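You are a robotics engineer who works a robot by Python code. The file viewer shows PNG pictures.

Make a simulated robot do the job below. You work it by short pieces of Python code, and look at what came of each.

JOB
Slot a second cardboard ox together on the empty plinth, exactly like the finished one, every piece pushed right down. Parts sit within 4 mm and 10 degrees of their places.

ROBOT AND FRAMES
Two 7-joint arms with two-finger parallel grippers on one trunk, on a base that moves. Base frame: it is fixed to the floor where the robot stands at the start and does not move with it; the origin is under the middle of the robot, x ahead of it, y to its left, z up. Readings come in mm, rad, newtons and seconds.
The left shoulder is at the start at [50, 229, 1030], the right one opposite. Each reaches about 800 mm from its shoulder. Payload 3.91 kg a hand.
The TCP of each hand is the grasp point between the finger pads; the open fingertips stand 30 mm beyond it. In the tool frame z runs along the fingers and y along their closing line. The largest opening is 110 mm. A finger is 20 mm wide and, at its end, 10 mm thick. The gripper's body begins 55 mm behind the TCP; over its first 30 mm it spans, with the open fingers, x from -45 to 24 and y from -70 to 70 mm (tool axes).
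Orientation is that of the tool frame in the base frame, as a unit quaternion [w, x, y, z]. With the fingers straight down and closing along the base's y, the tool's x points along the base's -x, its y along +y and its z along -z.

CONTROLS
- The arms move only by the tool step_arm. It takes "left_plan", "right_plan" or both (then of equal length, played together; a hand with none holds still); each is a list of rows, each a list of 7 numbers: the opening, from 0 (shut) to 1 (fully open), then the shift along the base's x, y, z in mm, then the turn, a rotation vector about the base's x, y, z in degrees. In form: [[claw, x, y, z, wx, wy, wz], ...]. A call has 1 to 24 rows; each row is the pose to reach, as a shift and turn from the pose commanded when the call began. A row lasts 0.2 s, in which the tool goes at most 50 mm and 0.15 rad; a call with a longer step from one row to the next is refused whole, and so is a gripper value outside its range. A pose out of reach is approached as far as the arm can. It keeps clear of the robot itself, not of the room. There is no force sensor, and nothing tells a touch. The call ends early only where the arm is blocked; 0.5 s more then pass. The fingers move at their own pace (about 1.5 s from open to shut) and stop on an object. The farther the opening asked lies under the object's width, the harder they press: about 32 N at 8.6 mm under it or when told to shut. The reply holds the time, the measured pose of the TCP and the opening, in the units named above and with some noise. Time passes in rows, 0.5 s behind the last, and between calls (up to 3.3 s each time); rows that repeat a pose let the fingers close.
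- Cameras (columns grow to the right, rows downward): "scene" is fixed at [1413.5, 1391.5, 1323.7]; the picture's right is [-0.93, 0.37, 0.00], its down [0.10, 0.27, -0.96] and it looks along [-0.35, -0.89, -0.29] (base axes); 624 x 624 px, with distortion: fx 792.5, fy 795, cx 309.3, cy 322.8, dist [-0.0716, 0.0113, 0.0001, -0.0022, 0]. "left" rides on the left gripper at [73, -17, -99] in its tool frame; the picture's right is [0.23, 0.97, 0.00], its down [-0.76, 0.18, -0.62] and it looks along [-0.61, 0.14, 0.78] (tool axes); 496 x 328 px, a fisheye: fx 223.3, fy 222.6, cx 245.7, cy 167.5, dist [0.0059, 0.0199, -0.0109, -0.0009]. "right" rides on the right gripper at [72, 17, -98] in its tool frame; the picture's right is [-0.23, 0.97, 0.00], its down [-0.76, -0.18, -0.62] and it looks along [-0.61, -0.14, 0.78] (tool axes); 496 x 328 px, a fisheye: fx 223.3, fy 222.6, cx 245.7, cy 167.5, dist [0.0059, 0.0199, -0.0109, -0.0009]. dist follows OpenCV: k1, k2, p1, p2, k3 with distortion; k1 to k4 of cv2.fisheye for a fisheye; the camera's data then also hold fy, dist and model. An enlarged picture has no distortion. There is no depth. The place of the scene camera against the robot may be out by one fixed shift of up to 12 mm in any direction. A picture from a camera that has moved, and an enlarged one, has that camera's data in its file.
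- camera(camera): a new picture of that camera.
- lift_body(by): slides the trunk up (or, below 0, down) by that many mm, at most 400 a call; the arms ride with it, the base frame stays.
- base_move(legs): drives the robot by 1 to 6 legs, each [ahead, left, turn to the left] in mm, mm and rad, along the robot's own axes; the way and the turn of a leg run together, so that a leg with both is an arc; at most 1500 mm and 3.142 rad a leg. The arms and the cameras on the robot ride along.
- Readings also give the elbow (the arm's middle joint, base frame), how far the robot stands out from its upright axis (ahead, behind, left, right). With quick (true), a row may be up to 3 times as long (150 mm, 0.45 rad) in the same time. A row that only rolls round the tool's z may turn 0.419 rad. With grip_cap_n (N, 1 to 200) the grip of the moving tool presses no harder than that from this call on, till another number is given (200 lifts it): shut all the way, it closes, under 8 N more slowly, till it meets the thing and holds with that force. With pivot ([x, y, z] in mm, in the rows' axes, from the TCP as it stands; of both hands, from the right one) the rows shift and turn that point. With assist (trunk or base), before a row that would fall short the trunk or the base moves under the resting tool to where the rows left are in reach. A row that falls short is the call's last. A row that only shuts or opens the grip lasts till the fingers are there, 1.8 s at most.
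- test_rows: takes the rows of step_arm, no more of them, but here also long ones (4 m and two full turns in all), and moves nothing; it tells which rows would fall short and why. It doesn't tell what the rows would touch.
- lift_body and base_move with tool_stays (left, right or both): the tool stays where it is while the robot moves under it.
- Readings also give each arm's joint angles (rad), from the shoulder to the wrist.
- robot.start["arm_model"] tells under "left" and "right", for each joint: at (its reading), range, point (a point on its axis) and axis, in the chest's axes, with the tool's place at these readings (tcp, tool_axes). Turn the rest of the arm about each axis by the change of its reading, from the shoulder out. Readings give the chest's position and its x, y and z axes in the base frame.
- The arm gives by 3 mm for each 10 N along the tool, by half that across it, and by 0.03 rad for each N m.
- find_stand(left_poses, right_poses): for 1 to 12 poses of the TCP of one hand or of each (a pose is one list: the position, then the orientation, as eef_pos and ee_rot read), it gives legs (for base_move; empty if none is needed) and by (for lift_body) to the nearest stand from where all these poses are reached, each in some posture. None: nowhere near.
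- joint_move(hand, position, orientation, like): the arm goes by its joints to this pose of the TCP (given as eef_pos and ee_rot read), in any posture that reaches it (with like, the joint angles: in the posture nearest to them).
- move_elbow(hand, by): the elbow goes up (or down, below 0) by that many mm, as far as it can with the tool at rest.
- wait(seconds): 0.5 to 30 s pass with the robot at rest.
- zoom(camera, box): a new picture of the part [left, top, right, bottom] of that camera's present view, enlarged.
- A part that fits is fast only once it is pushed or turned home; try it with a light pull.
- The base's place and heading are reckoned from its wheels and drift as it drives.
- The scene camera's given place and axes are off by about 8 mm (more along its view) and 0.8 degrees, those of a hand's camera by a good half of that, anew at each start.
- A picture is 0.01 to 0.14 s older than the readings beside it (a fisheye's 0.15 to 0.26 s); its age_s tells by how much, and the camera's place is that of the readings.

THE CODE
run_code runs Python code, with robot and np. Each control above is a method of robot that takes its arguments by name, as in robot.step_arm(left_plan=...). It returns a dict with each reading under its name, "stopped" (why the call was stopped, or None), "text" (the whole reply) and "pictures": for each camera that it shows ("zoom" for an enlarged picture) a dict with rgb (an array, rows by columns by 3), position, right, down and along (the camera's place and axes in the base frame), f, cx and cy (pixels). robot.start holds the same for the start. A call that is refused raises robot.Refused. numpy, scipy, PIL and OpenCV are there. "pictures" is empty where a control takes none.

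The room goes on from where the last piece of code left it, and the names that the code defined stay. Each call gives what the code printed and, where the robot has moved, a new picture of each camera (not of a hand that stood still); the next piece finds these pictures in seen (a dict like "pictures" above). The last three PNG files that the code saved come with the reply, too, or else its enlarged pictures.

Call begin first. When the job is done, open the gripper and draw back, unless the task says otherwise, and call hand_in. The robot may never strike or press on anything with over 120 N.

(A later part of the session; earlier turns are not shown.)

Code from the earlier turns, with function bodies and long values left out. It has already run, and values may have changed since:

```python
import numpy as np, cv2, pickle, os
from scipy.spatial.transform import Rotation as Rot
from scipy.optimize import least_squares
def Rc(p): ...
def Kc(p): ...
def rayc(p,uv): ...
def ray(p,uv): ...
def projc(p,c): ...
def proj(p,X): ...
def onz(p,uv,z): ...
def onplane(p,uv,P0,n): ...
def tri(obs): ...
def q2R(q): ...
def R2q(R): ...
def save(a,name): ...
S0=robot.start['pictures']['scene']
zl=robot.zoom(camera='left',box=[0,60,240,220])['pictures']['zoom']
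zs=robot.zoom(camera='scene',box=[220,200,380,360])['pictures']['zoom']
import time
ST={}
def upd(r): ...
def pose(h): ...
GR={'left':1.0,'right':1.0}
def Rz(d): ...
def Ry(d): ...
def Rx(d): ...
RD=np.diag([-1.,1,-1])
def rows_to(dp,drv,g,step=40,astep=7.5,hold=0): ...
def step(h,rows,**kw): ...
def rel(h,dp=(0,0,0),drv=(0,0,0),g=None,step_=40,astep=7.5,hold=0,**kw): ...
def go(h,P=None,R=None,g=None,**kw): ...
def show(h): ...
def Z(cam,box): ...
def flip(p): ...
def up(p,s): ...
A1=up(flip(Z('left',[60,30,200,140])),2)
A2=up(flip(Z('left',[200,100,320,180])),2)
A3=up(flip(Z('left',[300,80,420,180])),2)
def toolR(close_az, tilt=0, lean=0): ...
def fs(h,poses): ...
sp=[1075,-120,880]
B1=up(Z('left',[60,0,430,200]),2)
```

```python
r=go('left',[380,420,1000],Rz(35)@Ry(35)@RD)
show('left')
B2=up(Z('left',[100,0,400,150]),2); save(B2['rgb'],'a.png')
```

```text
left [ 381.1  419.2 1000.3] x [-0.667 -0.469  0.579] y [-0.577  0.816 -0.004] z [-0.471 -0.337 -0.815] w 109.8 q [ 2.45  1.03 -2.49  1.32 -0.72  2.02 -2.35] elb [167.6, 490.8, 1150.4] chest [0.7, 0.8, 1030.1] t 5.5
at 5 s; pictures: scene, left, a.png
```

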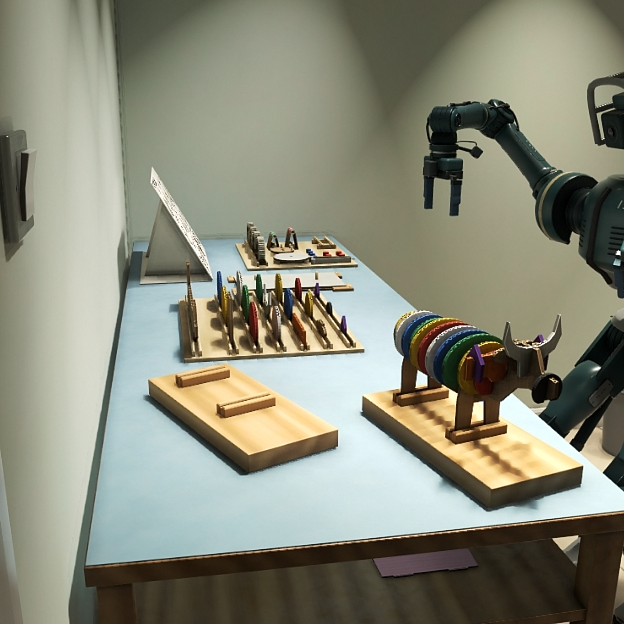

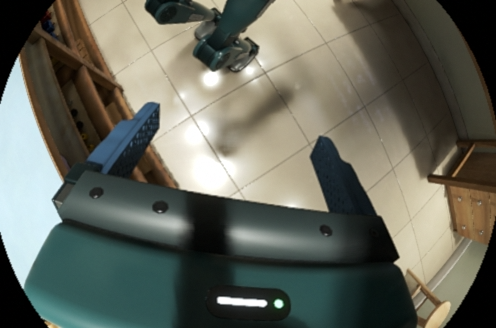

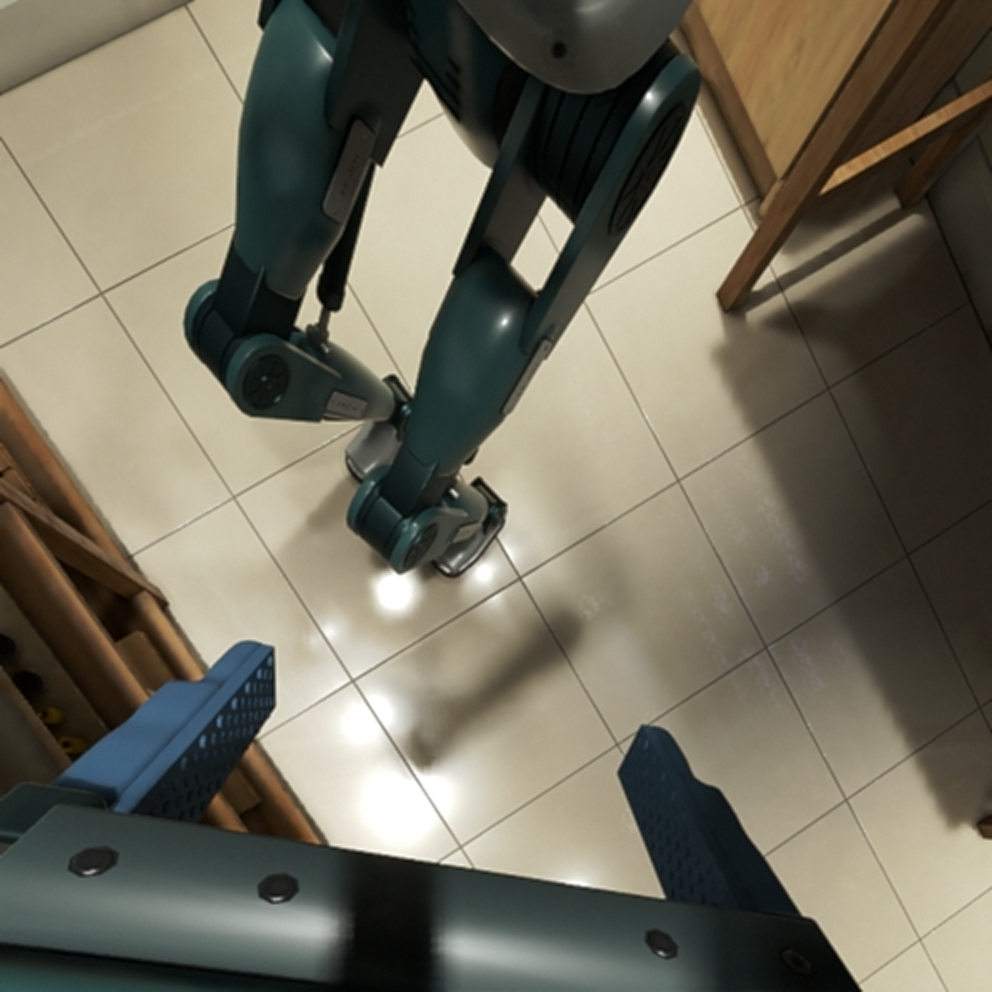

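```python
print('screw',tri([(B1,[469,189]),(B2,[559,49])]))
print('hip plate top',tri([(B1,[535,115]),(B2,[690,68])]))
print('knee L outer',tri([(B1,[479,547]),(B2,[402,570])]))
print('knee R inner ctr',tri([(B1,[341,490]),(B2,[266,378])]))
print('plate label',tri([(B1,[510,365]),(B2,[548,345])]))
print('foot L',onz(B2,[[455,577],[506,520],[490,482]],10),'foot R',onz(B1,[[385,500],[368,425]],10))
print('table base',onz(B2,[[0,378],[168,604],[325,843]],0), onz(B1,[[28,527],[587,752]],0))
print('other furniture',onz(B2,[[728,308],[988,835]],0),onz(B1,[[902,442],[920,698],[945,627]],0))
U=np.array([.19,.982,0]);V=np.array([.982,-.19,0])
print(onz(B2,[[0,378],[168,604],[325,843]],0)@V, onz(B1,[[28,527],[587,752]],0)@V)
print(onz(zl,[[0,177],[280,298],[496,390]],813),onz(zl,[[0,177],[280,298],[496,390]],813)@V)
print(onz(A3,[[0,734],[388,991]],813)@V)
```

```text
screw (array([-42.762, 113.918, 758.639]), [3.6, 3.6])
hip plate top (array([-154.448,  163.12 ,  731.909]), [4.07, 4.07])
knee L outer (array([196.318, 191.878, 395.673]), [5.81, 5.81])
knee R inner ctr (array([164.238, -89.004, 427.543]), [7.39, 7.39])
plate label (array([-25.256, 185.599, 594.771]), [0.68, 0.68])
foot L [[  25.869  169.426   10.   ]
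 [-148.275  155.923   10.   ]
 [-177.21    73.044   10.   ]] foot R [[  24.866 -113.157   10.   ]
 [-169.27  -191.964   10.   ]]
table base [[ 435.981 -704.159    0.   ]
 [ 520.185 -195.263    0.   ]
 [ 655.204  393.331    0.   ]] [[  330.479 -1057.126     0.   ]
 [  715.297   730.572     0.   ]]
other furniture [[-888.063  151.35     0.   ]
 [-601.225 1627.491    0.   ]] [[-613.286 1618.991    0.   ]
 [ 256.811 2101.209    0.   ]
 [ -38.936 2093.377    0.   ]]
[561.924 547.921 568.677] [525.385 563.613]
[[ 445.443 -511.504  813.   ]
 [ 506.883 -190.51   813.   ]
 [ 589.485  256.476  813.   ]] [534.611 533.956 530.144]
[547.778 545.136]
at 5 s; pictures: none, as the robot has not moved
```

```python
r=go('left',[330,260,1020],RD)
r=upd(robot.lift_body(by=100)); print(r['stopped'])
r=upd(robot.base_move(legs=[[0,0,float(np.radians(79))]]))
print(r['text'])
```

```text
None
time: 12.7
left_eef_pos: [-185.8, 376.2, 1119.4]
left_ee_rot: [-0.001, -0.628, 0.778, 0.001]
left_gripper_width: 109.8
left_joint angles: [2.581, 1.066, -2.08, 2.115, -0.986, 1.693, -2.183]
left_elbow: [-450.2, 244.9, 1261.4]
right_eef_pos: [353.6, 324.7, 1157.4]
right_ee_rot: [0.0, -0.63, 0.777, -0.001]
right_gripper_width: 110.3
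right_joint angles: [-0.321, 2.363, 0.632, 1.806, 2.332, -1.548, 0.611]
right_elbow: [457.4, 46.5, 1340.4]
trunk travel left (down, up): [-348.0, 155.0]
robot x, y, heading: [-0.8, 1.6, 1.36]
stands out: [439.0, 295.0, 561.0, 513.0]
chest position: [-0.6, -0.7, 1128.4]
chest axes: [[0.2078, 0.9782, 0.0], [-0.9782, 0.2078, -0.0003], [-0.0003, 0.0001, 1.0]]
at 13 s; pictures: scene, right, left
```

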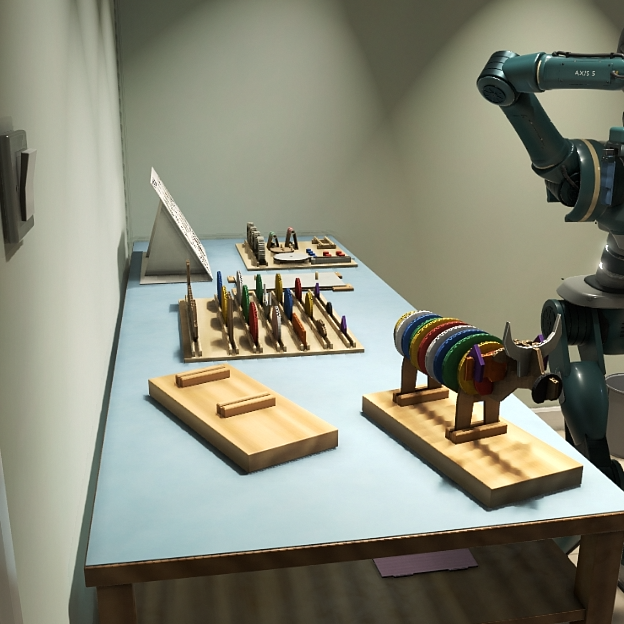

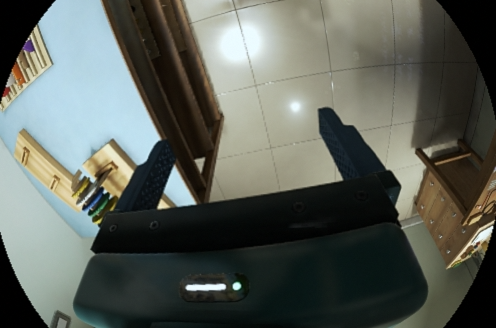

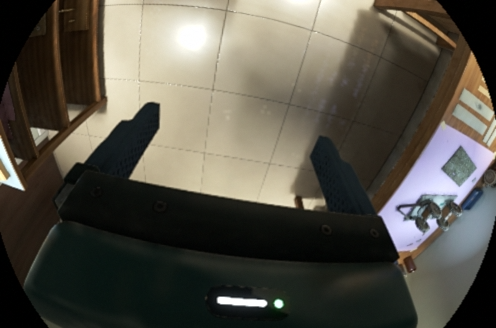

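```python
t0=ST['time']
r=upd(robot.base_move(legs=[[100,-200,0.02]])); print(r['stopped'],ST['time']-t0,ST['robot x, y, heading'])
r=go('right',None,Rz(79-90+90)@Ry(30)@RD)
show('right')
B3=up(Z('right',[100,0,400,150]),2); save(B3['rgb'],'a.png')
```

```text
None 2.4000000000000004 [218.3, 57.5, 1.38]
right [ 566.9  388.8 1157.2] x [-0.167 -0.849  0.501] y [-0.981  0.192 -0.001] z [-0.096 -0.491 -0.866] w 110.3 q [-0.64  2.49  0.74  1.47  2.54 -1.98  0.54] elb [656.1, 189.0, 1326.0] chest [219.0, 57.3, 1127.6] t 16.5
at 16 s; pictures: scene, right, left, a.png
```

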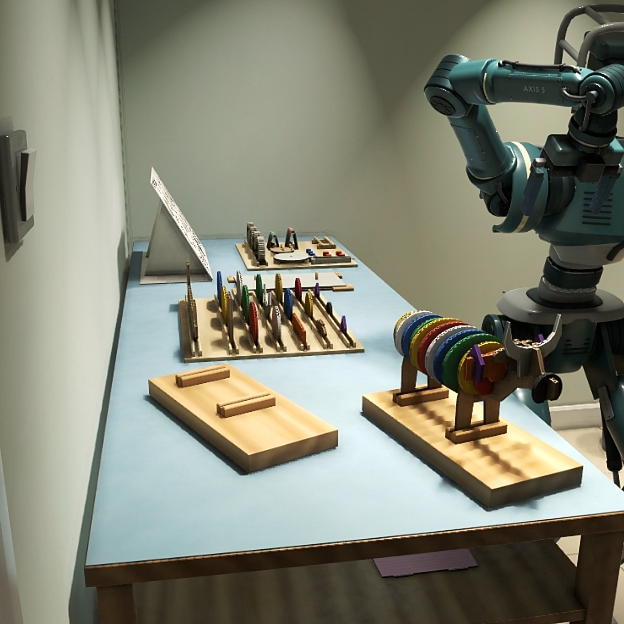

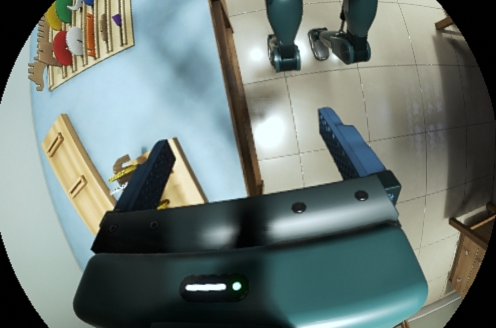

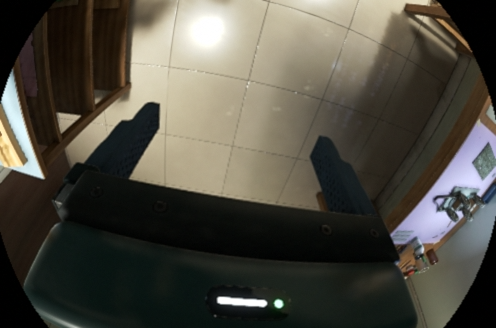

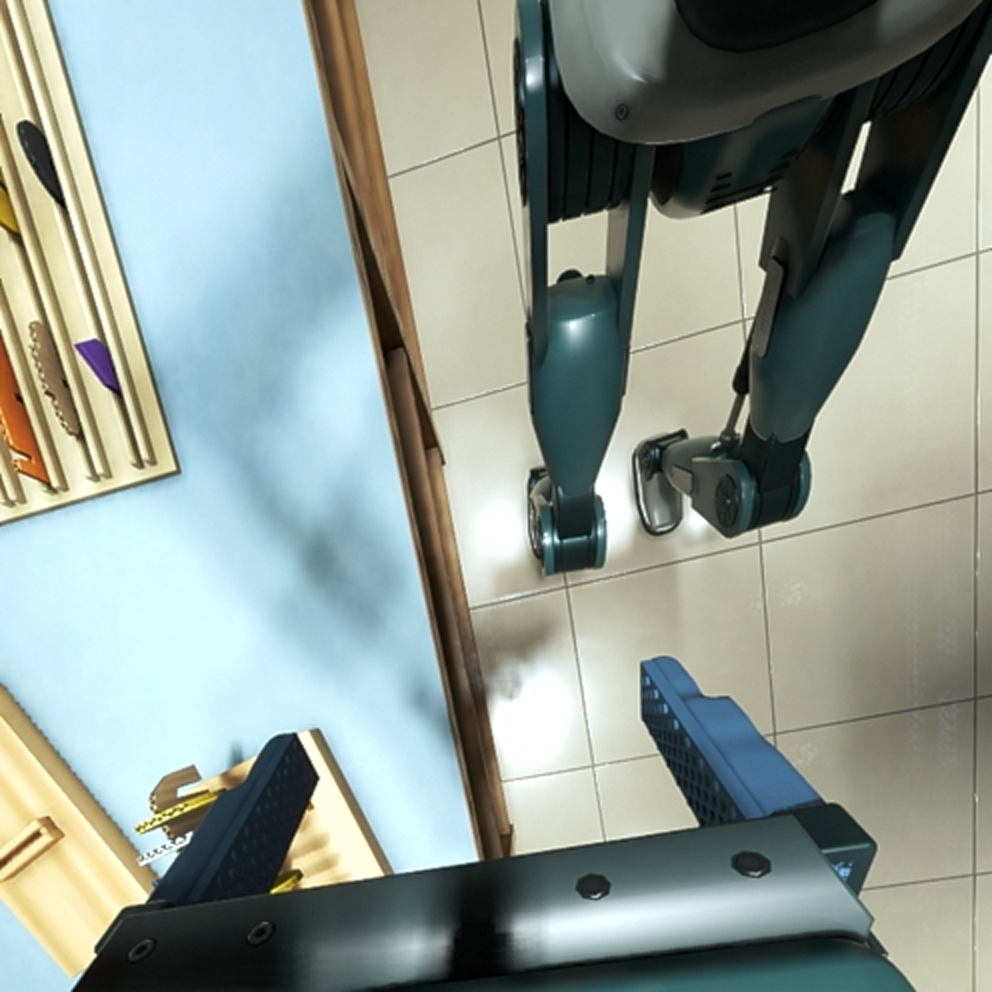

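```python
def torob(X):
    x,y,h=ST['robot x, y, heading']; return (np.array(X).reshape(-1,3)-[x,y,0])@Rz(np.degrees(h))
print('cam',torob(B3['position']))
print('edge',torob(onz(B3,[[302,0],[478,860]],813)))
print('floor edge',torob(onz(B3,[[354,0],[443,462],[512,826]],0)))
print('hip',torob(onz(B3,[[516,60]],800)),'thigh',torob(onz(B3,[[527,390]],640)),'knee',torob(onz(B3,[[540,545]],430)),'foot',torob(onz(B3,[[528,500]],20)))
print('rack',onz(B3,[[178,470]],820))
```

```text
cam [[ 378.058 -262.06  1277.5  ]]
edge [[-216.227 -336.851  813.   ]
 [ 505.003 -338.825  813.   ]]
floor edge [[-1217.414  -355.461     0.   ]
 [ -272.529  -357.887     0.   ]
 [  649.503  -363.228     0.   ]]
hip [[-136.891 -178.657  800.   ]] thigh [[   3.617 -197.123  640.   ]] knee [[ 107.038 -196.596  430.   ]] foot [[-129.597 -174.578   20.   ]]
rack [[765.481  42.067 820.   ]]
at 16 s; pictures: none, as the robot has not moved
```

```python
for d in (40,25,25):
    t0=ST['time']
    r=upd(robot.base_move(legs=[[0,-d,0]])); print(r['stopped'],ST['time']-t0,ST['robot x, y, heading'])
    if r['stopped']: break
print(r['text'])
B3=up(Z('right',[100,0,400,150]),2); save(B3['rgb'],'a.png')
```

```text
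None 1.3000000000000007 [261.4, 49.7, 1.379]
stopped in leg 1: the robot was blocked (the scanner: something stands in the base's way); the commanded pose is now the measured one 2.3999999999999986 [262.9, 51.7, 1.38]
time: 20.2
left_eef_pos: [71.4, 420.1, 1120.6]
left_ee_rot: [-0.001, -0.636, 0.772, 0.003]
left_gripper_width: 109.8
left_joint angles: [2.581, 1.066, -2.08, 2.115, -0.986, 1.693, -2.183]
left_elbow: [-190.7, 288.0, 1262.8]
right_eef_pos: [612.2, 379.7, 1158.3]
right_ee_rot: [-0.199, -0.614, 0.746, -0.164]
right_gripper_width: 110.3
right_joint angles: [-0.639, 2.491, 0.738, 1.468, 2.534, -1.977, 0.541]
right_elbow: [702.5, 182.5, 1321.5]
trunk travel left (down, up): [-348.0, 155.0]
robot x, y, heading: [262.9, 51.7, 1.38]
stands out: [543.0, 295.0, 561.0, 480.0]
chest position: [264.7, 48.0, 1128.6]
chest axes: [[0.1902, 0.9817, 0.0], [-0.9817, 0.1902, 0.0], [0.0, 0.0, 1.0]]
stopped in leg 1: the robot was blocked (the scanner: something stands in the base's way); the commanded pose is now the measured one
at 20 s; pictures: scene, right, left, a.png
```

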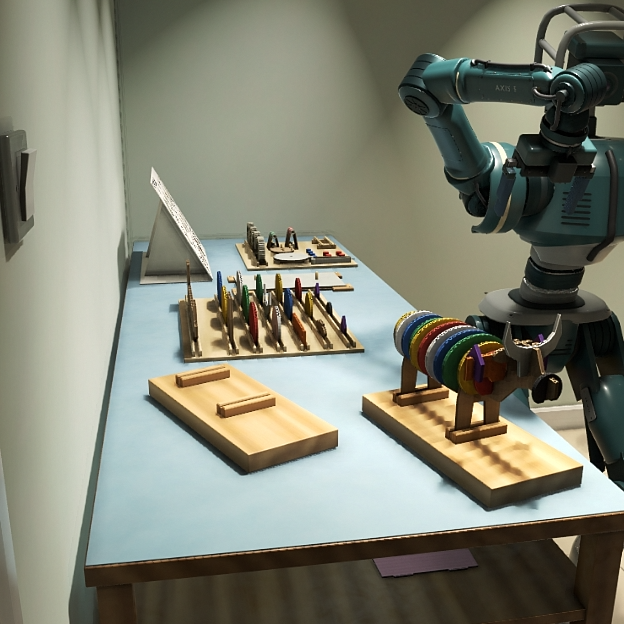

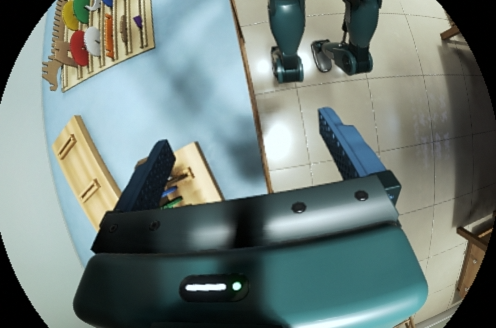

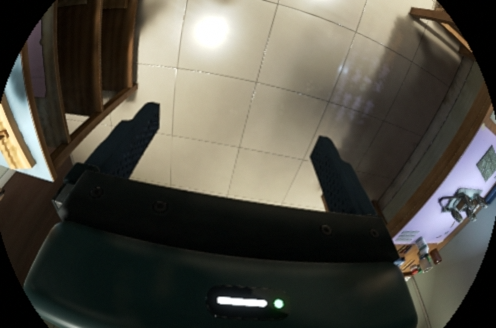

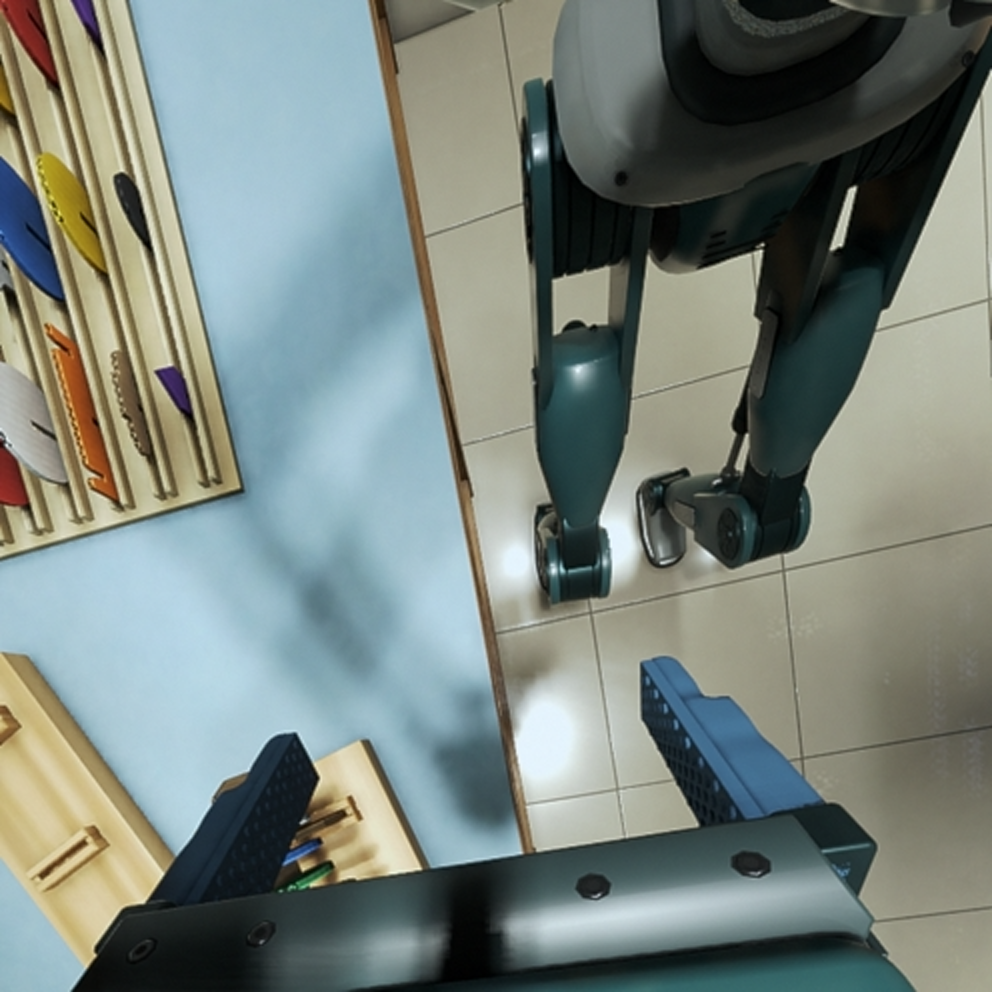

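```python
lib3=r'''
U=np.array([.19,.9818,0]);V=np.array([.9818,-.19,0]);ZZ=np.array([0,0,1.])
def TR(az,tilt=0,lean=0): return Rz(az-180)@Ry(-tilt)@Rx(lean)@RD
FISH=dict(model='fisheye',f=223.3,fy=222.6,cx=245.7,cy=167.5,dist=[0.0059,0.0199,-0.0109,-0.0009])
def reach(h,P,R):
    p0,R0_=pose(h)
    r=robot.test_rows(**{h+'_plan':[[GR[h]]+[float(x) for x in np.array(P)-p0]+[float(x) for x in Rot.from_matrix(R@R0_.T).as_rotvec(degrees=True)]]})
    return r['text']
'''
exec(lib3); open('lib3.py','w').write(lib3)
L=[]
for i in range(8):
    r=upd(robot.wait(seconds=0.5)); L.append(r['right_eef_pos']+r['right_ee_rot'] if isinstance(r['right_eef_pos'],list) else list(r['right_eef_pos'])+list(r['right_ee_rot']))
print(np.array(L,float).round(4)); print(r['right_ee_rot'])
t=time.time()
for box in ([205,127,287,209],[205,20,287,102],[100,60,182,142],[300,0,382,82]):
    z=Z('right',box); 
    c=rayc(FISH,[[box[0],box[1]],[box[2],box[3]],[(box[0]+box[2])/2,(box[1]+box[3])/2]]); n=c[:,:2]/c[:,2:]
    print(box,z['f'],z['cx'],z['cy'],(n*z['f']+[z['cx'],z['cy']]).round(1).tolist(),z['position'],z['along'])
print(time.time()-t)
for P,R in (([1000,-60,950],TR(169)),([1075,-120,900],TR(79)),([1075,-120,940],TR(79)),([1125,140,950],TR(192.4,15))):
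    print(reach('right',P,R))
```

```text
[[ 612.2    379.7   1158.3     -0.199   -0.614    0.746   -0.164]
 [ 612.2    379.7   1158.3     -0.199   -0.614    0.746   -0.164]
 [ 612.2    379.8   1158.3     -0.199   -0.614    0.746   -0.164]
 [ 612.2    379.8   1158.3     -0.199   -0.614    0.746   -0.164]
 [ 612.2    379.8   1158.3     -0.199   -0.614    0.746   -0.164]
 [ 612.2    379.8   1158.3     -0.199   -0.614    0.746   -0.164]
 [ 612.2    379.8   1158.3     -0.199   -0.614    0.746   -0.164]
 [ 612.2    379.8   1158.3     -0.199   -0.614    0.746   -0.164]]
[-0.199, -0.614, 0.746, -0.164]
[205, 127, 287, 209] 1315.6 246.0 244.8 [[0.9, 0.1], [494.9, 495.7], [247.8, 247.8]] [ 592.9  370.4 1278.2] [ 0.165  0.108 -0.98 ]
[205, 20, 287, 102] 1027.9 246.4 807.0 [[24.5, 0.3], [444.3, 492.1], [247.9, 275.3]] [ 592.9  370.4 1278.2] [ 0.165  0.108 -0.98 ]
[100, 60, 182, 142] 917.3 766.0 585.4 [[-0.0, 18.4], [496.0, 477.0], [287.3, 280.4]] [ 592.9  370.4 1278.2] [ 0.165  0.108 -0.98 ]
[300, 0, 382, 82] 720.0 -167.6 792.6 [[53.2, 109.2], [363.0, 458.7], [201.1, 301.6]] [ 592.9  370.4 1278.2] [ 0.165  0.108 -0.98 ]
5.292332410812378
every row is in reach
every row is in reach
every row is in reach
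every row is in reach
at 24 s; pictures: scene, 079_zoom.png, 080_zoom.png, 081_zoom.png
```

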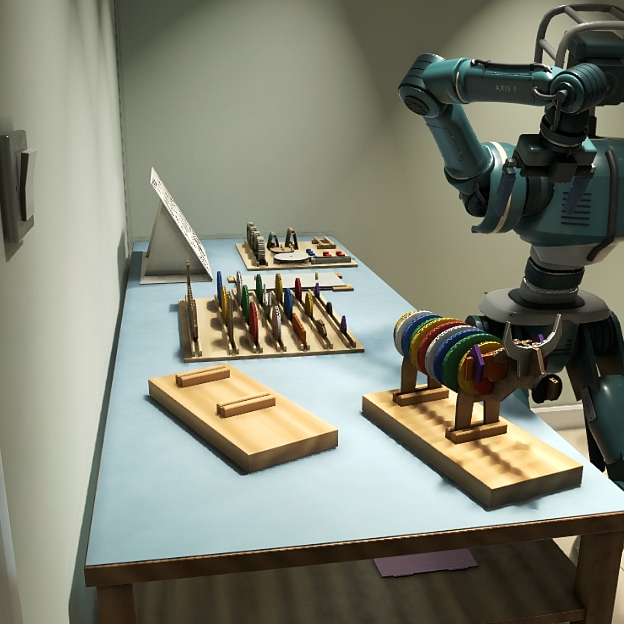

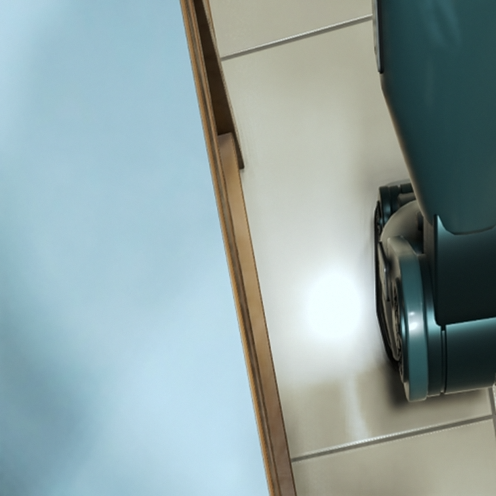

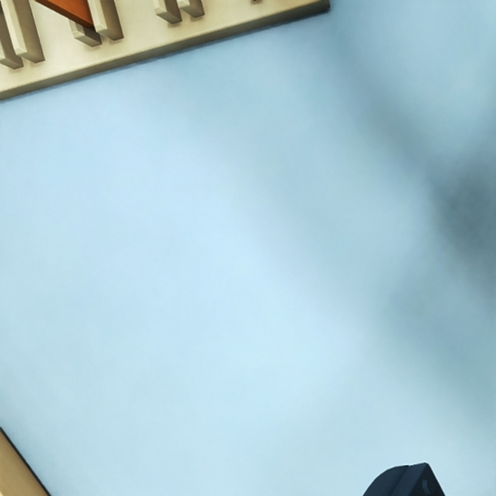

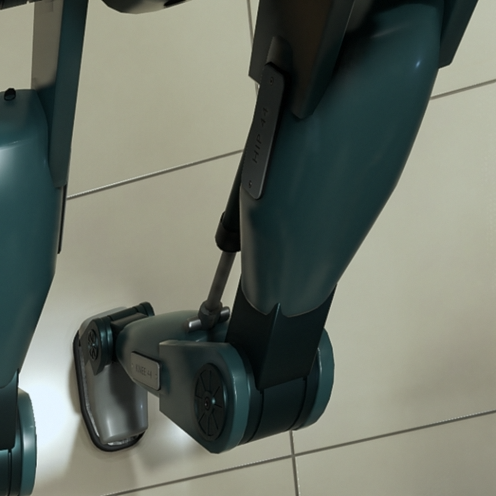

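```python
lib4=r'''
def mosaic(cam,xr=(-.75,.75),yr=(-.85,.15),f=800,fl=True):
    W=int((xr[1]-xr[0])*f);H=int((yr[1]-yr[0])*f)
    cx=-xr[0]*f;cy=-yr[0]*f
    ts=min(496/f*0.97,1.0)
    nx=int(np.ceil((xr[1]-xr[0])/ts));ny=int(np.ceil((yr[1]-yr[0])/ts))
    acc=np.zeros((H,W,3));wt=np.zeros((H,W));z=None
    for i in range(nx):
        for j in range(ny):
            x0=xr[0]+(xr[1]-xr[0])*i/nx;x1=xr[0]+(xr[1]-xr[0])*(i+1)/nx
            y0=yr[0]+(yr[1]-yr[0])*j/ny;y1=yr[0]+(yr[1]-yr[0])*(j+1)/ny
            m=0.012
            def cover(b):
                c=rayc(FISH,[[b[0],b[1]],[b[2],b[1]],[b[0],b[3]],[b[2],b[3]]]);n=c[:,:2]/c[:,2:]
                return np.r_[n.min(0),n.max(0)]
            tgt=np.array([x0-m,y0-m,x1+m,y1+m])
            b0=projc(FISH,np.array([[x0,y0,1],[x1,y1,1.]])).ravel()
            b=least_squares(lambda b:cover(b)-tgt,b0).x
            b=np.clip(b,0,[496,328,496,328])
            z=Z(cam,b)
            s=f/z['f'];M=np.array([[s,0,cx-z['cx']*s],[0,s,cy-z['cy']*s]])
            w=np.minimum(np.arange(496)+.01,495.01-np.arange(496));w=np.minimum(np.outer(w,w)**.5,20).astype(np.float32)
            w=np.minimum.outer(np.minimum(np.arange(496),495-np.arange(496)),np.minimum(np.arange(496),495-np.arange(496))).clip(0,8).astype(np.float32)
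            wi=cv2.warpAffine(w,M,(W,H),flags=cv2.INTER_LINEAR)
            acc+=cv2.warpAffine(z['rgb'].astype(np.float32),M,(W,H),flags=cv2.INTER_CUBIC,borderMode=cv2.BORDER_REPLICATE)*wi[...,None];wt+=wi
    p=dict(rgb=(acc/np.maximum(wt,1e-6)[...,None]).clip(0,255).astype(np.uint8),position=np.array(z['position']),right=np.array(z['right']),down=np.array(z['down']),along=np.array(z['along']),f=f,cx=cx,cy=cy)
    p['nom']=(np.array(z['position'],float),Rc(z)); p['tcp'],p['R']=pose(cam); p['hand']=cam; p['flipped']=False; p['w']=ST[cam+'_gripper_width'];p['q']=np.array(ST[cam+'_joint angles'])
    if fl: p=flip(p); p['flipped']=True
    return cal(p)
CAL={'right':np.zeros(6),'left':np.zeros(6)}
def cal(p,c=None):
    if c is None: c=CAL[p['hand']]
    o,R=p['nom']; R2=Rot.from_rotvec(c[3:]).as_matrix()@R
    p['position']=o+R.T@c[:3]; s=-1 if p['flipped'] else 1
    p['right']=s*R2[0];p['down']=s*R2[1];p['along']=R2[2]
    return p
VW={}
'''
exec(lib4); open('lib4.py','w').write(lib4)
print(reach('right',[760,100,1100],TR(200,5)))
r=go('right',[720,200,1130],TR(210,0))
r=go('right',[760,-120,1020],TR(169,10),hold=2)
show('right')
VW['r1']=mosaic('right'); save(VW['r1']['rgb'],'a.png')
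```

```text
every row is in reach
right [ 741.4   23.3 1069.2] x [-0.987 -0.126 -0.099] y [-0.125  0.992 -0.016] z [ 0.1   -0.004 -0.995] w 110.3 q [ 1.64  2.56 -0.98  2.38  1.91 -2.    1.12] elb [630.8, -223.7, 1117.1] chest [264.4, 47.3, 1124.0] t 27.9
at 28 s; pictures: scene, right, a.png
```

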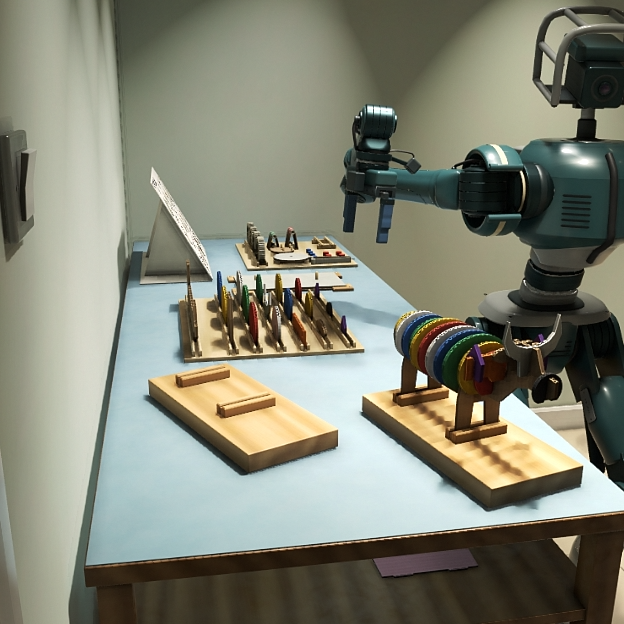

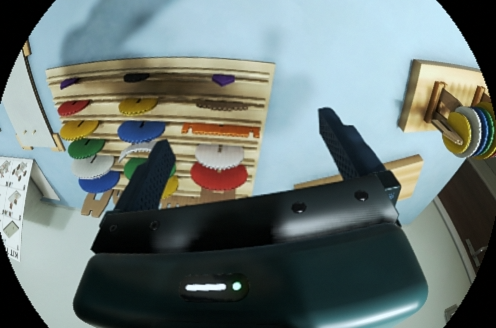

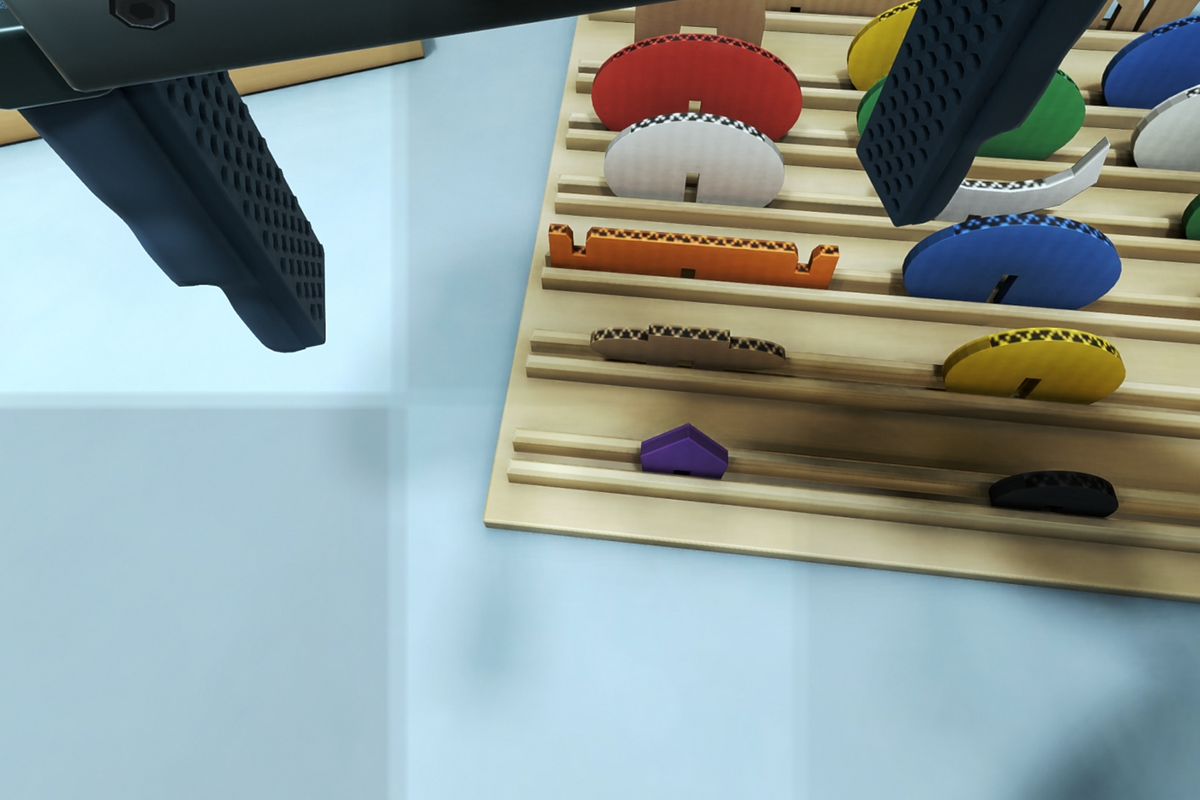

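```python
print(r['text'])
lib5=r'''
AM=robot.start['arm_model']
def fk(h,q,full=False):
    m=AM[h];R=np.eye(3);t=np.zeros(3);pts=[]
    for i in range(7):
        a=np.array(m['axis'][i]);a=a/np.linalg.norm(a);p=np.array(m['point'][i])
        pts.append(R@p+t)
        Ri=Rot.from_rotvec(a*(q[i]-m['at'][i])).as_matrix()
        t=t+R@(p-Ri@p);R=R@Ri
    C=np.array(ST['chest axes']).T;c=np.array(ST['chest position'])
    P=C@(R@np.array(m['tcp'])+t)+c;Rt=C@R@np.array(m['tool_axes']).T
    if full: return P,Rt,np.array([C@x+c for x in pts])
    return P,Rt
def ik(h,P,R,q0,wmid=0.02):
    rg=np.array(AM[h]['range']);mid=rg.mean(1);half=(rg[:,1]-rg[:,0])/2
    def f(q):
        p,r=fk(h,q)
        return np.r_[(p-P)/1,Rot.from_matrix(r@R.T).as_rotvec()*300,wmid*10*((q-mid)/half)**4]
    s=least_squares(f,np.clip(q0,rg[:,0]+1e-3,rg[:,1]-1e-3),bounds=(rg[:,0],rg[:,1]))
    return s.x,np.linalg.norm(s.fun[:6]),np.min(half-abs(s.x-mid))
def step(h,rows,**kw):
    r=upd(robot.step_arm(**{h+'_plan':rows},**kw))
    ex=[l for l in r['text'].split('\n') if not l.startswith(('time','left_','right_','trunk travel','robot x','stands out','chest ','left joints allow','right joints allow'))]
    r['short']=bool(r['stopped']) or any(('short' in l) for l in ex)
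    if r['stopped'] or ex: print('NOTE',r['stopped'],ex)
    return r
'''
exec(lib5); open('lib5.py','w').write(lib5)
p,R=fk('right',ST['right_joint angles']); print(p-pose('right')[0],Rot.from_matrix(R@pose('right')[1].T).as_rotvec(degrees=True))
sh=fk('right',ST['right_joint angles'],True)[2][1]; print('shoulder',sh,sh@U,sh@V)
rng=np.random.default_rng(0)
rg=np.array(AM['right']['range'])
def sols(P,R,n=12):
    out=[]
    for i in range(n):
        q,e,m=ik('right',np.array(P,float),R,rng.uniform(rg[:,0],rg[:,1]))
        if e<1 and not any(np.abs(q-o[0]).max()<0.3 for o in out): out.append((q,m))
    for q,m in out: print('   ',q.round(2),round(m,2),'elbow',fk('right',q,True)[2][3].round())
for name,P,R in (('rack near L',[770,-10,880],TR(79)),('rack near R',[715,-320,880],TR(79)),('rack mid',[900,-200,900],TR(79)),('ox rear',[1115,170,980],TR(192,15)),('ox head',[1065,400,980],TR(192,15))):
    print(name); sols(P,R)
```

```text
time: 27.9
left_eef_pos: [71.4, 420.2, 1120.7]
left_ee_rot: [-0.002, -0.635, 0.773, 0.002]
left_gripper_width: 109.8
left_joint angles: [2.588, 1.061, -2.075, 2.105, -0.976, 1.703, -2.185]
left_elbow: [-187.7, 286.2, 1259.7]
right_eef_pos: [741.4, 23.3, 1069.2]
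right_ee_rot: [0.05, -0.063, 0.997, -0.005]
right_gripper_width: 110.3
right_joint angles: [1.639, 2.562, -0.984, 2.384, 1.909, -2.002, 1.117]
right_elbow: [630.8, -223.7, 1117.1]
right hand out of reach, approached as far as the arm can: row 6 (row 6: joint 2, 6 at its end (1 is at the shoulder); short by 38.0 mm and 0.087 rad)
right joints allow a turn about the tool's z of: [1.745, -4.014]
trunk travel left (down, up): [-348.0, 155.0]
robot x, y, heading: [262.9, 51.7, 1.38]
stands out: [377.0, 295.0, 560.0, 515.0]
chest position: [264.4, 47.3, 1124.0]
chest axes: [[0.1902, 0.9817, 0.0001], [-0.9817, 0.1902, 0.0], [0.0, -0.0001, 1.0]]
[-0.167 -2.01   0.049] [0.049 0.111 0.033]
shoulder [ 498.719   52.829 1124.005] 146.62437556 479.60506073999994
rack near L
    [ 0.02  2.5  -1.61  2.31  0.02  0.19 -1.62] 0.06 elbow [ 695.    8. 1361.]
    [-1.05  0.33  1.41  2.31 -1.94  1.91 -0.53] 0.1 elbow [ 568. -212.  977.]
    [ 2.    0.57  1.75  2.31 -1.57 -1.03  0.3 ] 0.21 elbow [ 722.  244. 1224.]
    [ 2.41  0.62  1.68  2.31  1.39  0.67 -2.8 ] 0.2 elbow [ 722.  175. 1302.]
    [ 0.27  2.52 -1.67  2.31  2.28 -0.29  2.34] 0.05 elbow [ 680.  -50. 1354.]
rack near R
    [1.92 1.6  1.38 1.69 1.6  1.41 2.99] 0.01 elbow [ 797.  -35. 1117.]
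    [-0.81  1.53 -2.19  1.69 -1.53 -1.43 -0.15] 0.34 elbow [ 797.  -34. 1113.]
    [ 1.93  1.6   1.37  1.69 -1.54 -1.41 -0.15] 0.59 elbow [ 797.  -35. 1117.]
rack mid
    [ 2.26  1.19  1.31  1.49  1.29  1.22 -2.67] 0.34 elbow [ 802.   67. 1189.]
    [-1.06  0.49  1.74  1.49 -2.09  1.92 -1.3 ] 0.09 elbow [ 614. -206.  997.]
    [ 2.04  1.21  1.42  1.49 -1.76 -1.3   0.46] 0.71 elbow [ 806.   75. 1167.]
    [-0.56  1.99 -1.98  1.49 -2.02 -1.09  0.53] 0.57 elbow [ 794.   48. 1222.]
    [ 0.86  2.49 -2.02  1.49  2.41 -0.88  1.68] 0.07 elbow [ 662. -167. 1271.]
ox rear
    [ 0.9   1.57 -0.72  0.78  1.34 -1.46  0.37] 0.55 elbow [ 807.   13. 1127.]
    [1.76 0.8  1.58 0.78 1.48 1.32 2.72] 0.29 elbow [ 769.  201. 1162.]
    [-0.    1.72 -0.18  0.78 -1.43  1.3  -2.77] 0.24 elbow [ 804.   14. 1166.]
    [-0.86  2.24 -1.05  0.78  0.49  1.02  2.93] 0.07 elbow [ 775.  145. 1233.]
    [ 0.    1.71 -0.17  0.78  1.69 -1.31  0.38] 0.7 elbow [ 804.   14. 1164.]
    [ 2.68  1.09  2.49  0.78 -0.43  1.01 -3.  ] 0.0 elbow [ 788.   71. 1234.]
    [-0.94  2.27 -1.12  0.78 -2.49 -1.05 -0.27] 0.21 elbow [ 773.  157. 1226.]
ox head
at 28 s; pictures: none, as the robot has not moved
```

```python
lib6=r'''
def step(h,rows,**kw):
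    r=upd(robot.step_arm(**{h+'_plan':rows},**kw))
    ex=[l for l in r['text'].split('\n') if not l.startswith(('time','left_','right_','trunk travel','robot x','stands out','chest ','left joints allow','right joints allow'))]
    r['short']=bool(r['stopped']) or any(('short' in l or 'out of reach' in l) for l in ex)
    if r['stopped'] or ex: print('NOTE',r['stopped'],ex)
    return r
class Short(Exception): pass
def rel(h,dp=(0,0,0),drv=(0,0,0),g=None,step_=30,astep=6,hold=0,check=True,**kw):
    if g is not None: GR[h]=g
    dp=np.array(dp,float);drv=np.array(drv,float)
    n=int(max(1,np.ceil(np.linalg.norm(dp)/step_),np.ceil(np.linalg.norm(drv)/astep)))
    k=int(np.ceil((n+hold)/22))
    for i in range(k):
        rows=rows_to(dp/k,drv/k,GR[h],step_,astep,hold if i==k-1 else 0)[:24]
        if check and (np.linalg.norm(dp)>3 or np.linalg.norm(drv)>2):
            t=robot.test_rows(**{h+'_plan':rows})['text']
            if 'every row is in reach' not in t: raise Short(t)
        r=step(h,rows,**kw)
        if r['short']: raise Short(r['text'])
    return r
CAMT={'right':np.array([72,17,-98.]),'left':np.array([73,-17,-99.])}
def lookpose(h,T,az,tilt,d,ahead=15):
    R=TR(az,tilt); a=np.radians(ahead)
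    dirt=np.array([-np.sin(a),0,np.cos(a)]); dirt[1]=-np.sign(CAMT[h][1])*0.08; dirt/=np.linalg.norm(dirt)
    return np.array(T,float)-R@(dirt*d+CAMT[h]),R
def look(name,T,az,tilt,d,ahead=15,h='right',zmin=960,**kw):
    P,R=lookpose(h,T,az,tilt,d,ahead)
    assert (P+R[:,2]*30)[2]>=zmin,('low',P)
    go(h,P,R,hold=2); show(h)
    VW[name]=mosaic(h,**kw); return VW[name]
def uvz(u,v,z): return U*u+V*v+ZZ*z
def touv(X): X=np.array(X); return np.stack([X@U,X@V,X@ZZ],-1)
'''
exec(lib6); open('lib6.py','w').write(lib6)
for a in ((uvz(100,930,850),169,25,290),(uvz(-30,930,850),150,25,290),(uvz(-150,930,850),135,25,290),(uvz(0,1075,880),169,30,280)):
    P,R=lookpose('right',*a); print(P,touv(P),reach('right',P,R))
```

```text
[ 855.553  -57.405 1013.056] [ 106.195  850.889 1013.056] right hand would fall short: row 1 (row 1: joint 2, 6 at its end (1 is at the shoulder); short by 142.0 mm and 0.436 rad; another posture of the arm reaches the last pose; with assist the robot looks for a place from which the rows are in reach)
[ 841.896 -161.277 1013.056] [   1.619  857.216 1013.056] right hand would fall short: row 1 (row 1: joint 2, 6 at its end (1 is at the shoulder); short by 216.0 mm and 0.716 rad; another posture of the arm reaches the last pose; with assist the robot looks for a place from which the rows are in reach)
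[ 832.943 -263.675 1013.056] [-100.617  867.881 1013.056] right hand would fall short: row 1 (row 1: joint 2, 6 at its end (1 is at the shoulder); short by 305.0 mm and 0.96 rad; another posture of the arm reaches the last pose; with assist the robot looks for a place from which the rows are in reach)
[ 972.026 -182.609 1028.489] [   5.4    989.031 1028.489] right hand would fall short: row 1 (row 1: joint 2, 6 at its end (1 is at the shoulder); short by 308.0 mm and 0.524 rad; another posture of the arm reaches the last pose; with assist the robot looks for a place from which the rows are in reach)
at 28 s; pictures: scene
```

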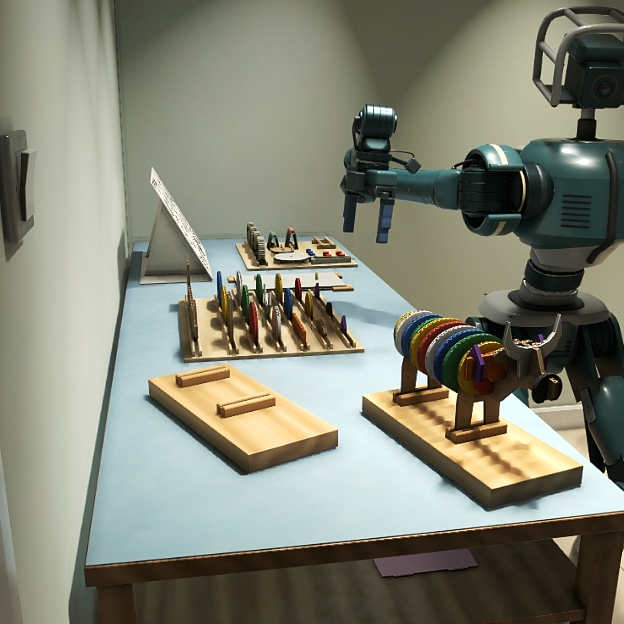

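```python
r=upd(robot.lift_body(by=120)); show('right')
P=np.array([900,-20,1200.]);R=TR(169,25)
q,e,m=ik('right',P,R,np.array([2.1,0.9,1.6,1.6,-1.6,-1.2,-0.5]));print(q,e,m,fk('right',q,True)[2][3])
r=upd(robot.joint_move(hand='right',position=P.tolist(),orientation=[float(x) for x in R2q(R)],like=q.tolist())); print(r['text'])
```

```text
right [ 741.    21.1 1189.2] x [-0.987 -0.124 -0.099] y [-0.123  0.992 -0.018] z [ 0.1   -0.006 -0.995] w 110.3 q [ 1.64  2.56 -0.98  2.38  1.91 -2.01  1.12] elb [631.7, -227.2, 1233.1] chest [263.9, 48.2, 1242.4] t 29.9
[ 2.096  0.403  1.189  2.042 -1.697 -1.242 -1.023] 1.9785295892953085e-05 0.47133056653436345 [ 679.256  259.852 1388.139]
Traceback (most recent call last):
  File "code22", line 4, in <module>
    r=upd(robot.joint_move(hand='right',position=P.tolist(),orientation=[float(x) for x in R2q(R)],like=q.tolist())); print(r['text'])
          ~~~~~~~~~~~~~~~~^^^^^^^^^^^^^^^^^^^^^^^^^^^^^^^^^^^^^^^^^^^^^^^^^^^^^^^^^^^^^^^^^^^^^^^^^^^^^^^^^^^^^^^^^
Refused: it found no way there; nothing moved
at 30 s; pictures: scene, right, left
```

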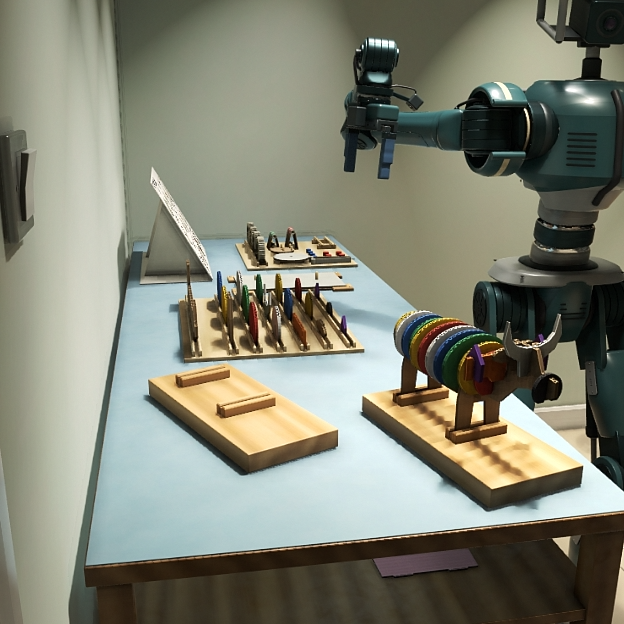

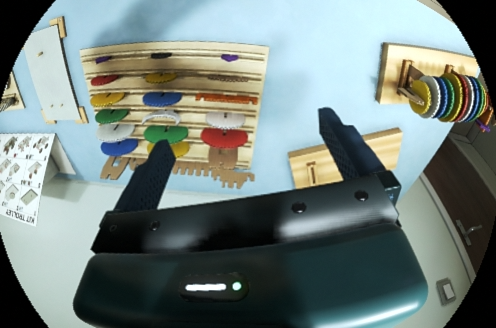

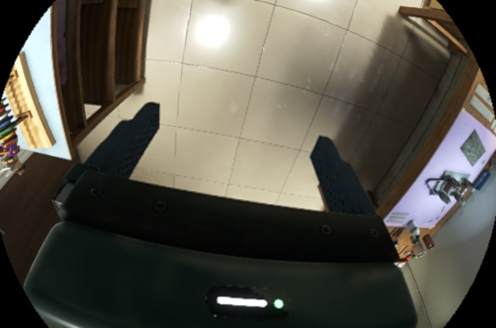

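```python
q0=np.array(ST['right_joint angles'])
P=np.array([1060,-40,1120.]);R=TR(169,10)
qa,e,m=ik('right',P,R,np.array([1.6,1.9,-0.9,0.7,1.9,-1.4,0.8]),wmid=0.0001);print(qa,e,m)
qb,e,m=ik('right',P,R,np.array([1.9,1.1,1.4,0.7,-1.6,-1.3,-0.3]),wmid=0.0001);print(qb,e,m)
for A,B in((q0,qa),(qa,qb)):
    for s in np.linspace(0,1,7):
        p,Rr,pts=fk('right',A+(B-A)*s,True); print(round(s,2),p.round(),Rr[:,2].round(2),pts[3].round())
```

```text
[ 1.321  2.103 -1.33   1.103  1.576 -1.504  0.59 ] 5.929359772665956e-07 0.46258840113364785
[ 1.935  0.969  1.371  1.103 -1.711 -1.419 -0.528] 1.482169832636803e-06 0.5878942460788863
0.0 [ 741.   22. 1189.] [ 0.1  -0.   -0.99] [ 632. -227. 1236.]
0.17 [ 797.   33. 1196.] [ 0.07  0.07 -0.99] [ 653. -216. 1249.]
0.33 [ 855.   37. 1193.] [ 0.06  0.12 -0.99] [ 674. -202. 1260.]
0.5 [ 913.   34. 1181.] [ 0.07  0.14 -0.99] [ 693. -187. 1269.]
0.67 [ 968.   20. 1163.] [ 0.09  0.12 -0.99] [ 712. -170. 1275.]
0.83 [1018.   -5. 1141.] [ 0.13  0.06 -0.99] [ 729. -151. 1280.]
1.0 [1060.  -40. 1120.] [ 0.17 -0.03 -0.98] [ 744. -132. 1282.]
0.0 [1060.  -40. 1120.] [ 0.17 -0.03 -0.98] [ 744. -132. 1282.]
0.17 [1129.   27. 1262.] [ 0.62 -0.   -0.78] [ 773.  -88. 1268.]
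0.33 [1142.   11. 1402.] [ 0.88 -0.03 -0.48] [ 793.  -43. 1262.]
0.5 [1126.  -75. 1454.] [ 0.92 -0.19 -0.35] [ 804.    4. 1263.]
0.67 [1111. -151. 1387.] [ 0.81 -0.29 -0.51] [ 808.   51. 1270.]
0.83 [1096. -142. 1247.] [ 0.55 -0.2  -0.81] [ 803.  100. 1283.]
1.0 [1060.  -40. 1120.] [ 0.17 -0.03 -0.98] [ 788.  148. 1303.]
at 30 s; pictures: none, as the robot has not moved
```

```python
def jm(h,q):
    p,R=fk(h,q)
    r=upd(robot.joint_move(hand=h,position=p.tolist(),orientation=[float(x) for x in R2q(R)],like=[float(x) for x in q]))
    if r['stopped']: print(r['text'])
    show(h); return r
for s in (0,0.25,0.5,0.75,1): jm('right',qa+(qb-qa)*s)
```

```text
right [1060.1  -40.2 1120.4] x [-0.966  0.191 -0.172] y [0.193 0.981 0.005] z [ 0.169 -0.029 -0.985] w 110.3 q [ 1.31  2.11 -1.32  1.1   1.58 -1.51  0.59] elb [744.0, -130.7, 1279.2] chest [264.1, 48.3, 1239.0] t 32.6
right [1141.    31.9 1334.6] x [-0.625 -0.064 -0.778] y [-0.04   0.998 -0.05 ] z [ 0.78  -0.    -0.626] w 110.3 q [ 0.81  2.16 -0.76  1.12  1.4  -1.09  0.53] elb [740.7, -101.2, 1362.4] chest [264.4, 48.6, 1242.6] t 34.1
Traceback (most recent call last):
  File "code24", line 6, in <module>
    for s in (0,0.25,0.5,0.75,1): jm('right',qa+(qb-qa)*s)
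                                  ~~^^^^^^^^^^^^^^^^^^^^^^
  File "code24", line 3, in jm
    r=upd(robot.joint_move(hand=h,position=p.tolist(),orientation=[float(x) for x in R2q(R)],like=[float(x) for x in q]))
          ~~~~~~~~~~~~~~~~^^^^^^^^^^^^^^^^^^^^^^^^^^^^^^^^^^^^^^^^^^^^^^^^^^^^^^^^^^^^^^^^^^^^^^^^^^^^^^^^^^^^^^^^^^^^^^
Refused: it found no way there; nothing moved
at 34 s; pictures: scene, right
```

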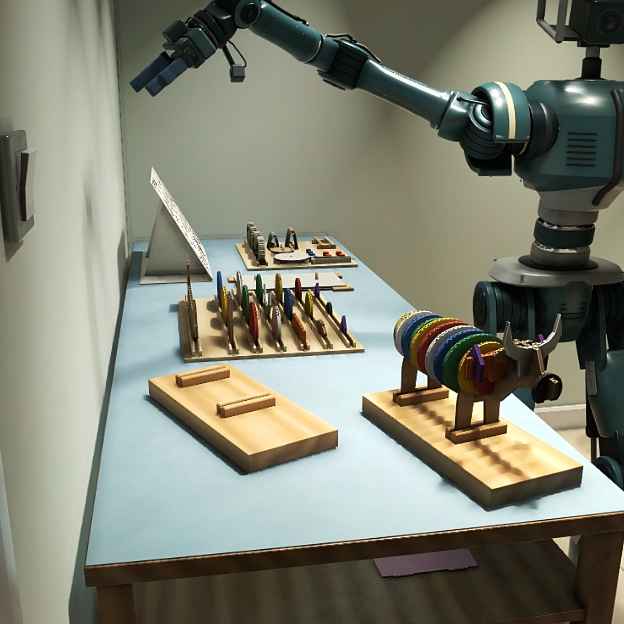

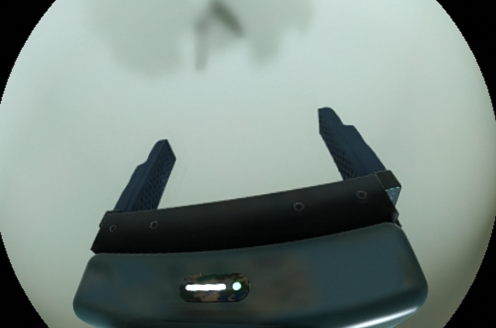

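```python
r=go('right',[1000,-60,1100],TR(169,15)); show('right')
r=upd(robot.move_elbow(hand='right',by=150)); show('right'); print(r['text'])
for a in ((uvz(100,930,850),169,25,290),(uvz(-30,930,850),150,25,290),(uvz(-150,930,850),135,25,290),(uvz(0,1075,880),169,30,280)):
    P,R=lookpose('right',*a); print(P,touv(P),reach('right',P,R))
```

```text
right [1000.9  -58.7 1099.1] x [-0.95   0.186 -0.251] y [ 0.193  0.981 -0.001] z [ 0.246 -0.05  -0.968] w 110.3 q [ 1.21  2.38 -1.47  1.52  1.67 -1.24  0.75] elb [684.4, -182.1, 1317.0] chest [264.4, 48.6, 1242.8] t 36.6
right [1001.2  -59.  1099.1] x [-0.95   0.186 -0.251] y [ 0.193  0.981 -0.001] z [ 0.246 -0.05  -0.968] w 110.3 q [ 0.36  2.41 -1.57  1.52  2.59 -0.7   0.35] elb [701.1, -62.2, 1447.4] chest [264.4, 48.3, 1242.9] t 38.5
time: 38.5
left_eef_pos: [73.5, 421.1, 1239.2]
left_ee_rot: [-0.001, -0.635, 0.773, 0.002]
left_gripper_width: 109.8
left_joint angles: [2.585, 1.061, -2.072, 2.105, -0.976, 1.705, -2.185]
left_elbow: [-191.4, 282.9, 1377.9]
right_eef_pos: [1001.2, -59.0, 1099.1]
right_ee_rot: [0.126, 0.096, 0.987, -0.013]
right_gripper_width: 110.3
right_joint angles: [0.358, 2.412, -1.574, 1.52, 2.59, -0.696, 0.347]
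right_elbow: [701.1, -62.2, 1447.4]
right hand out of reach, approached as far as the arm can: row 1
trunk travel left (down, up): [-463.0, 40.0]
robot x, y, heading: [262.9, 51.7, 1.38]
stands out: [376.0, 295.0, 560.0, 773.0]
chest position: [264.4, 48.3, 1242.9]
chest axes: [[0.1902, 0.9817, 0.0003], [-0.9817, 0.1902, 0.0001], [0.0, -0.0003, 1.0]]
[ 855.553  -57.405 1013.056] [ 106.195  850.889 1013.056] every row is in reach
[ 841.896 -161.277 1013.056] [   1.619  857.216 1013.056] every row is in reach
[ 832.943 -263.675 1013.056] [-100.617  867.881 1013.056] every row is in reach
[ 972.026 -182.609 1028.489] [   5.4    989.031 1028.489] every row is in reach
at 38 s; pictures: scene, right
```

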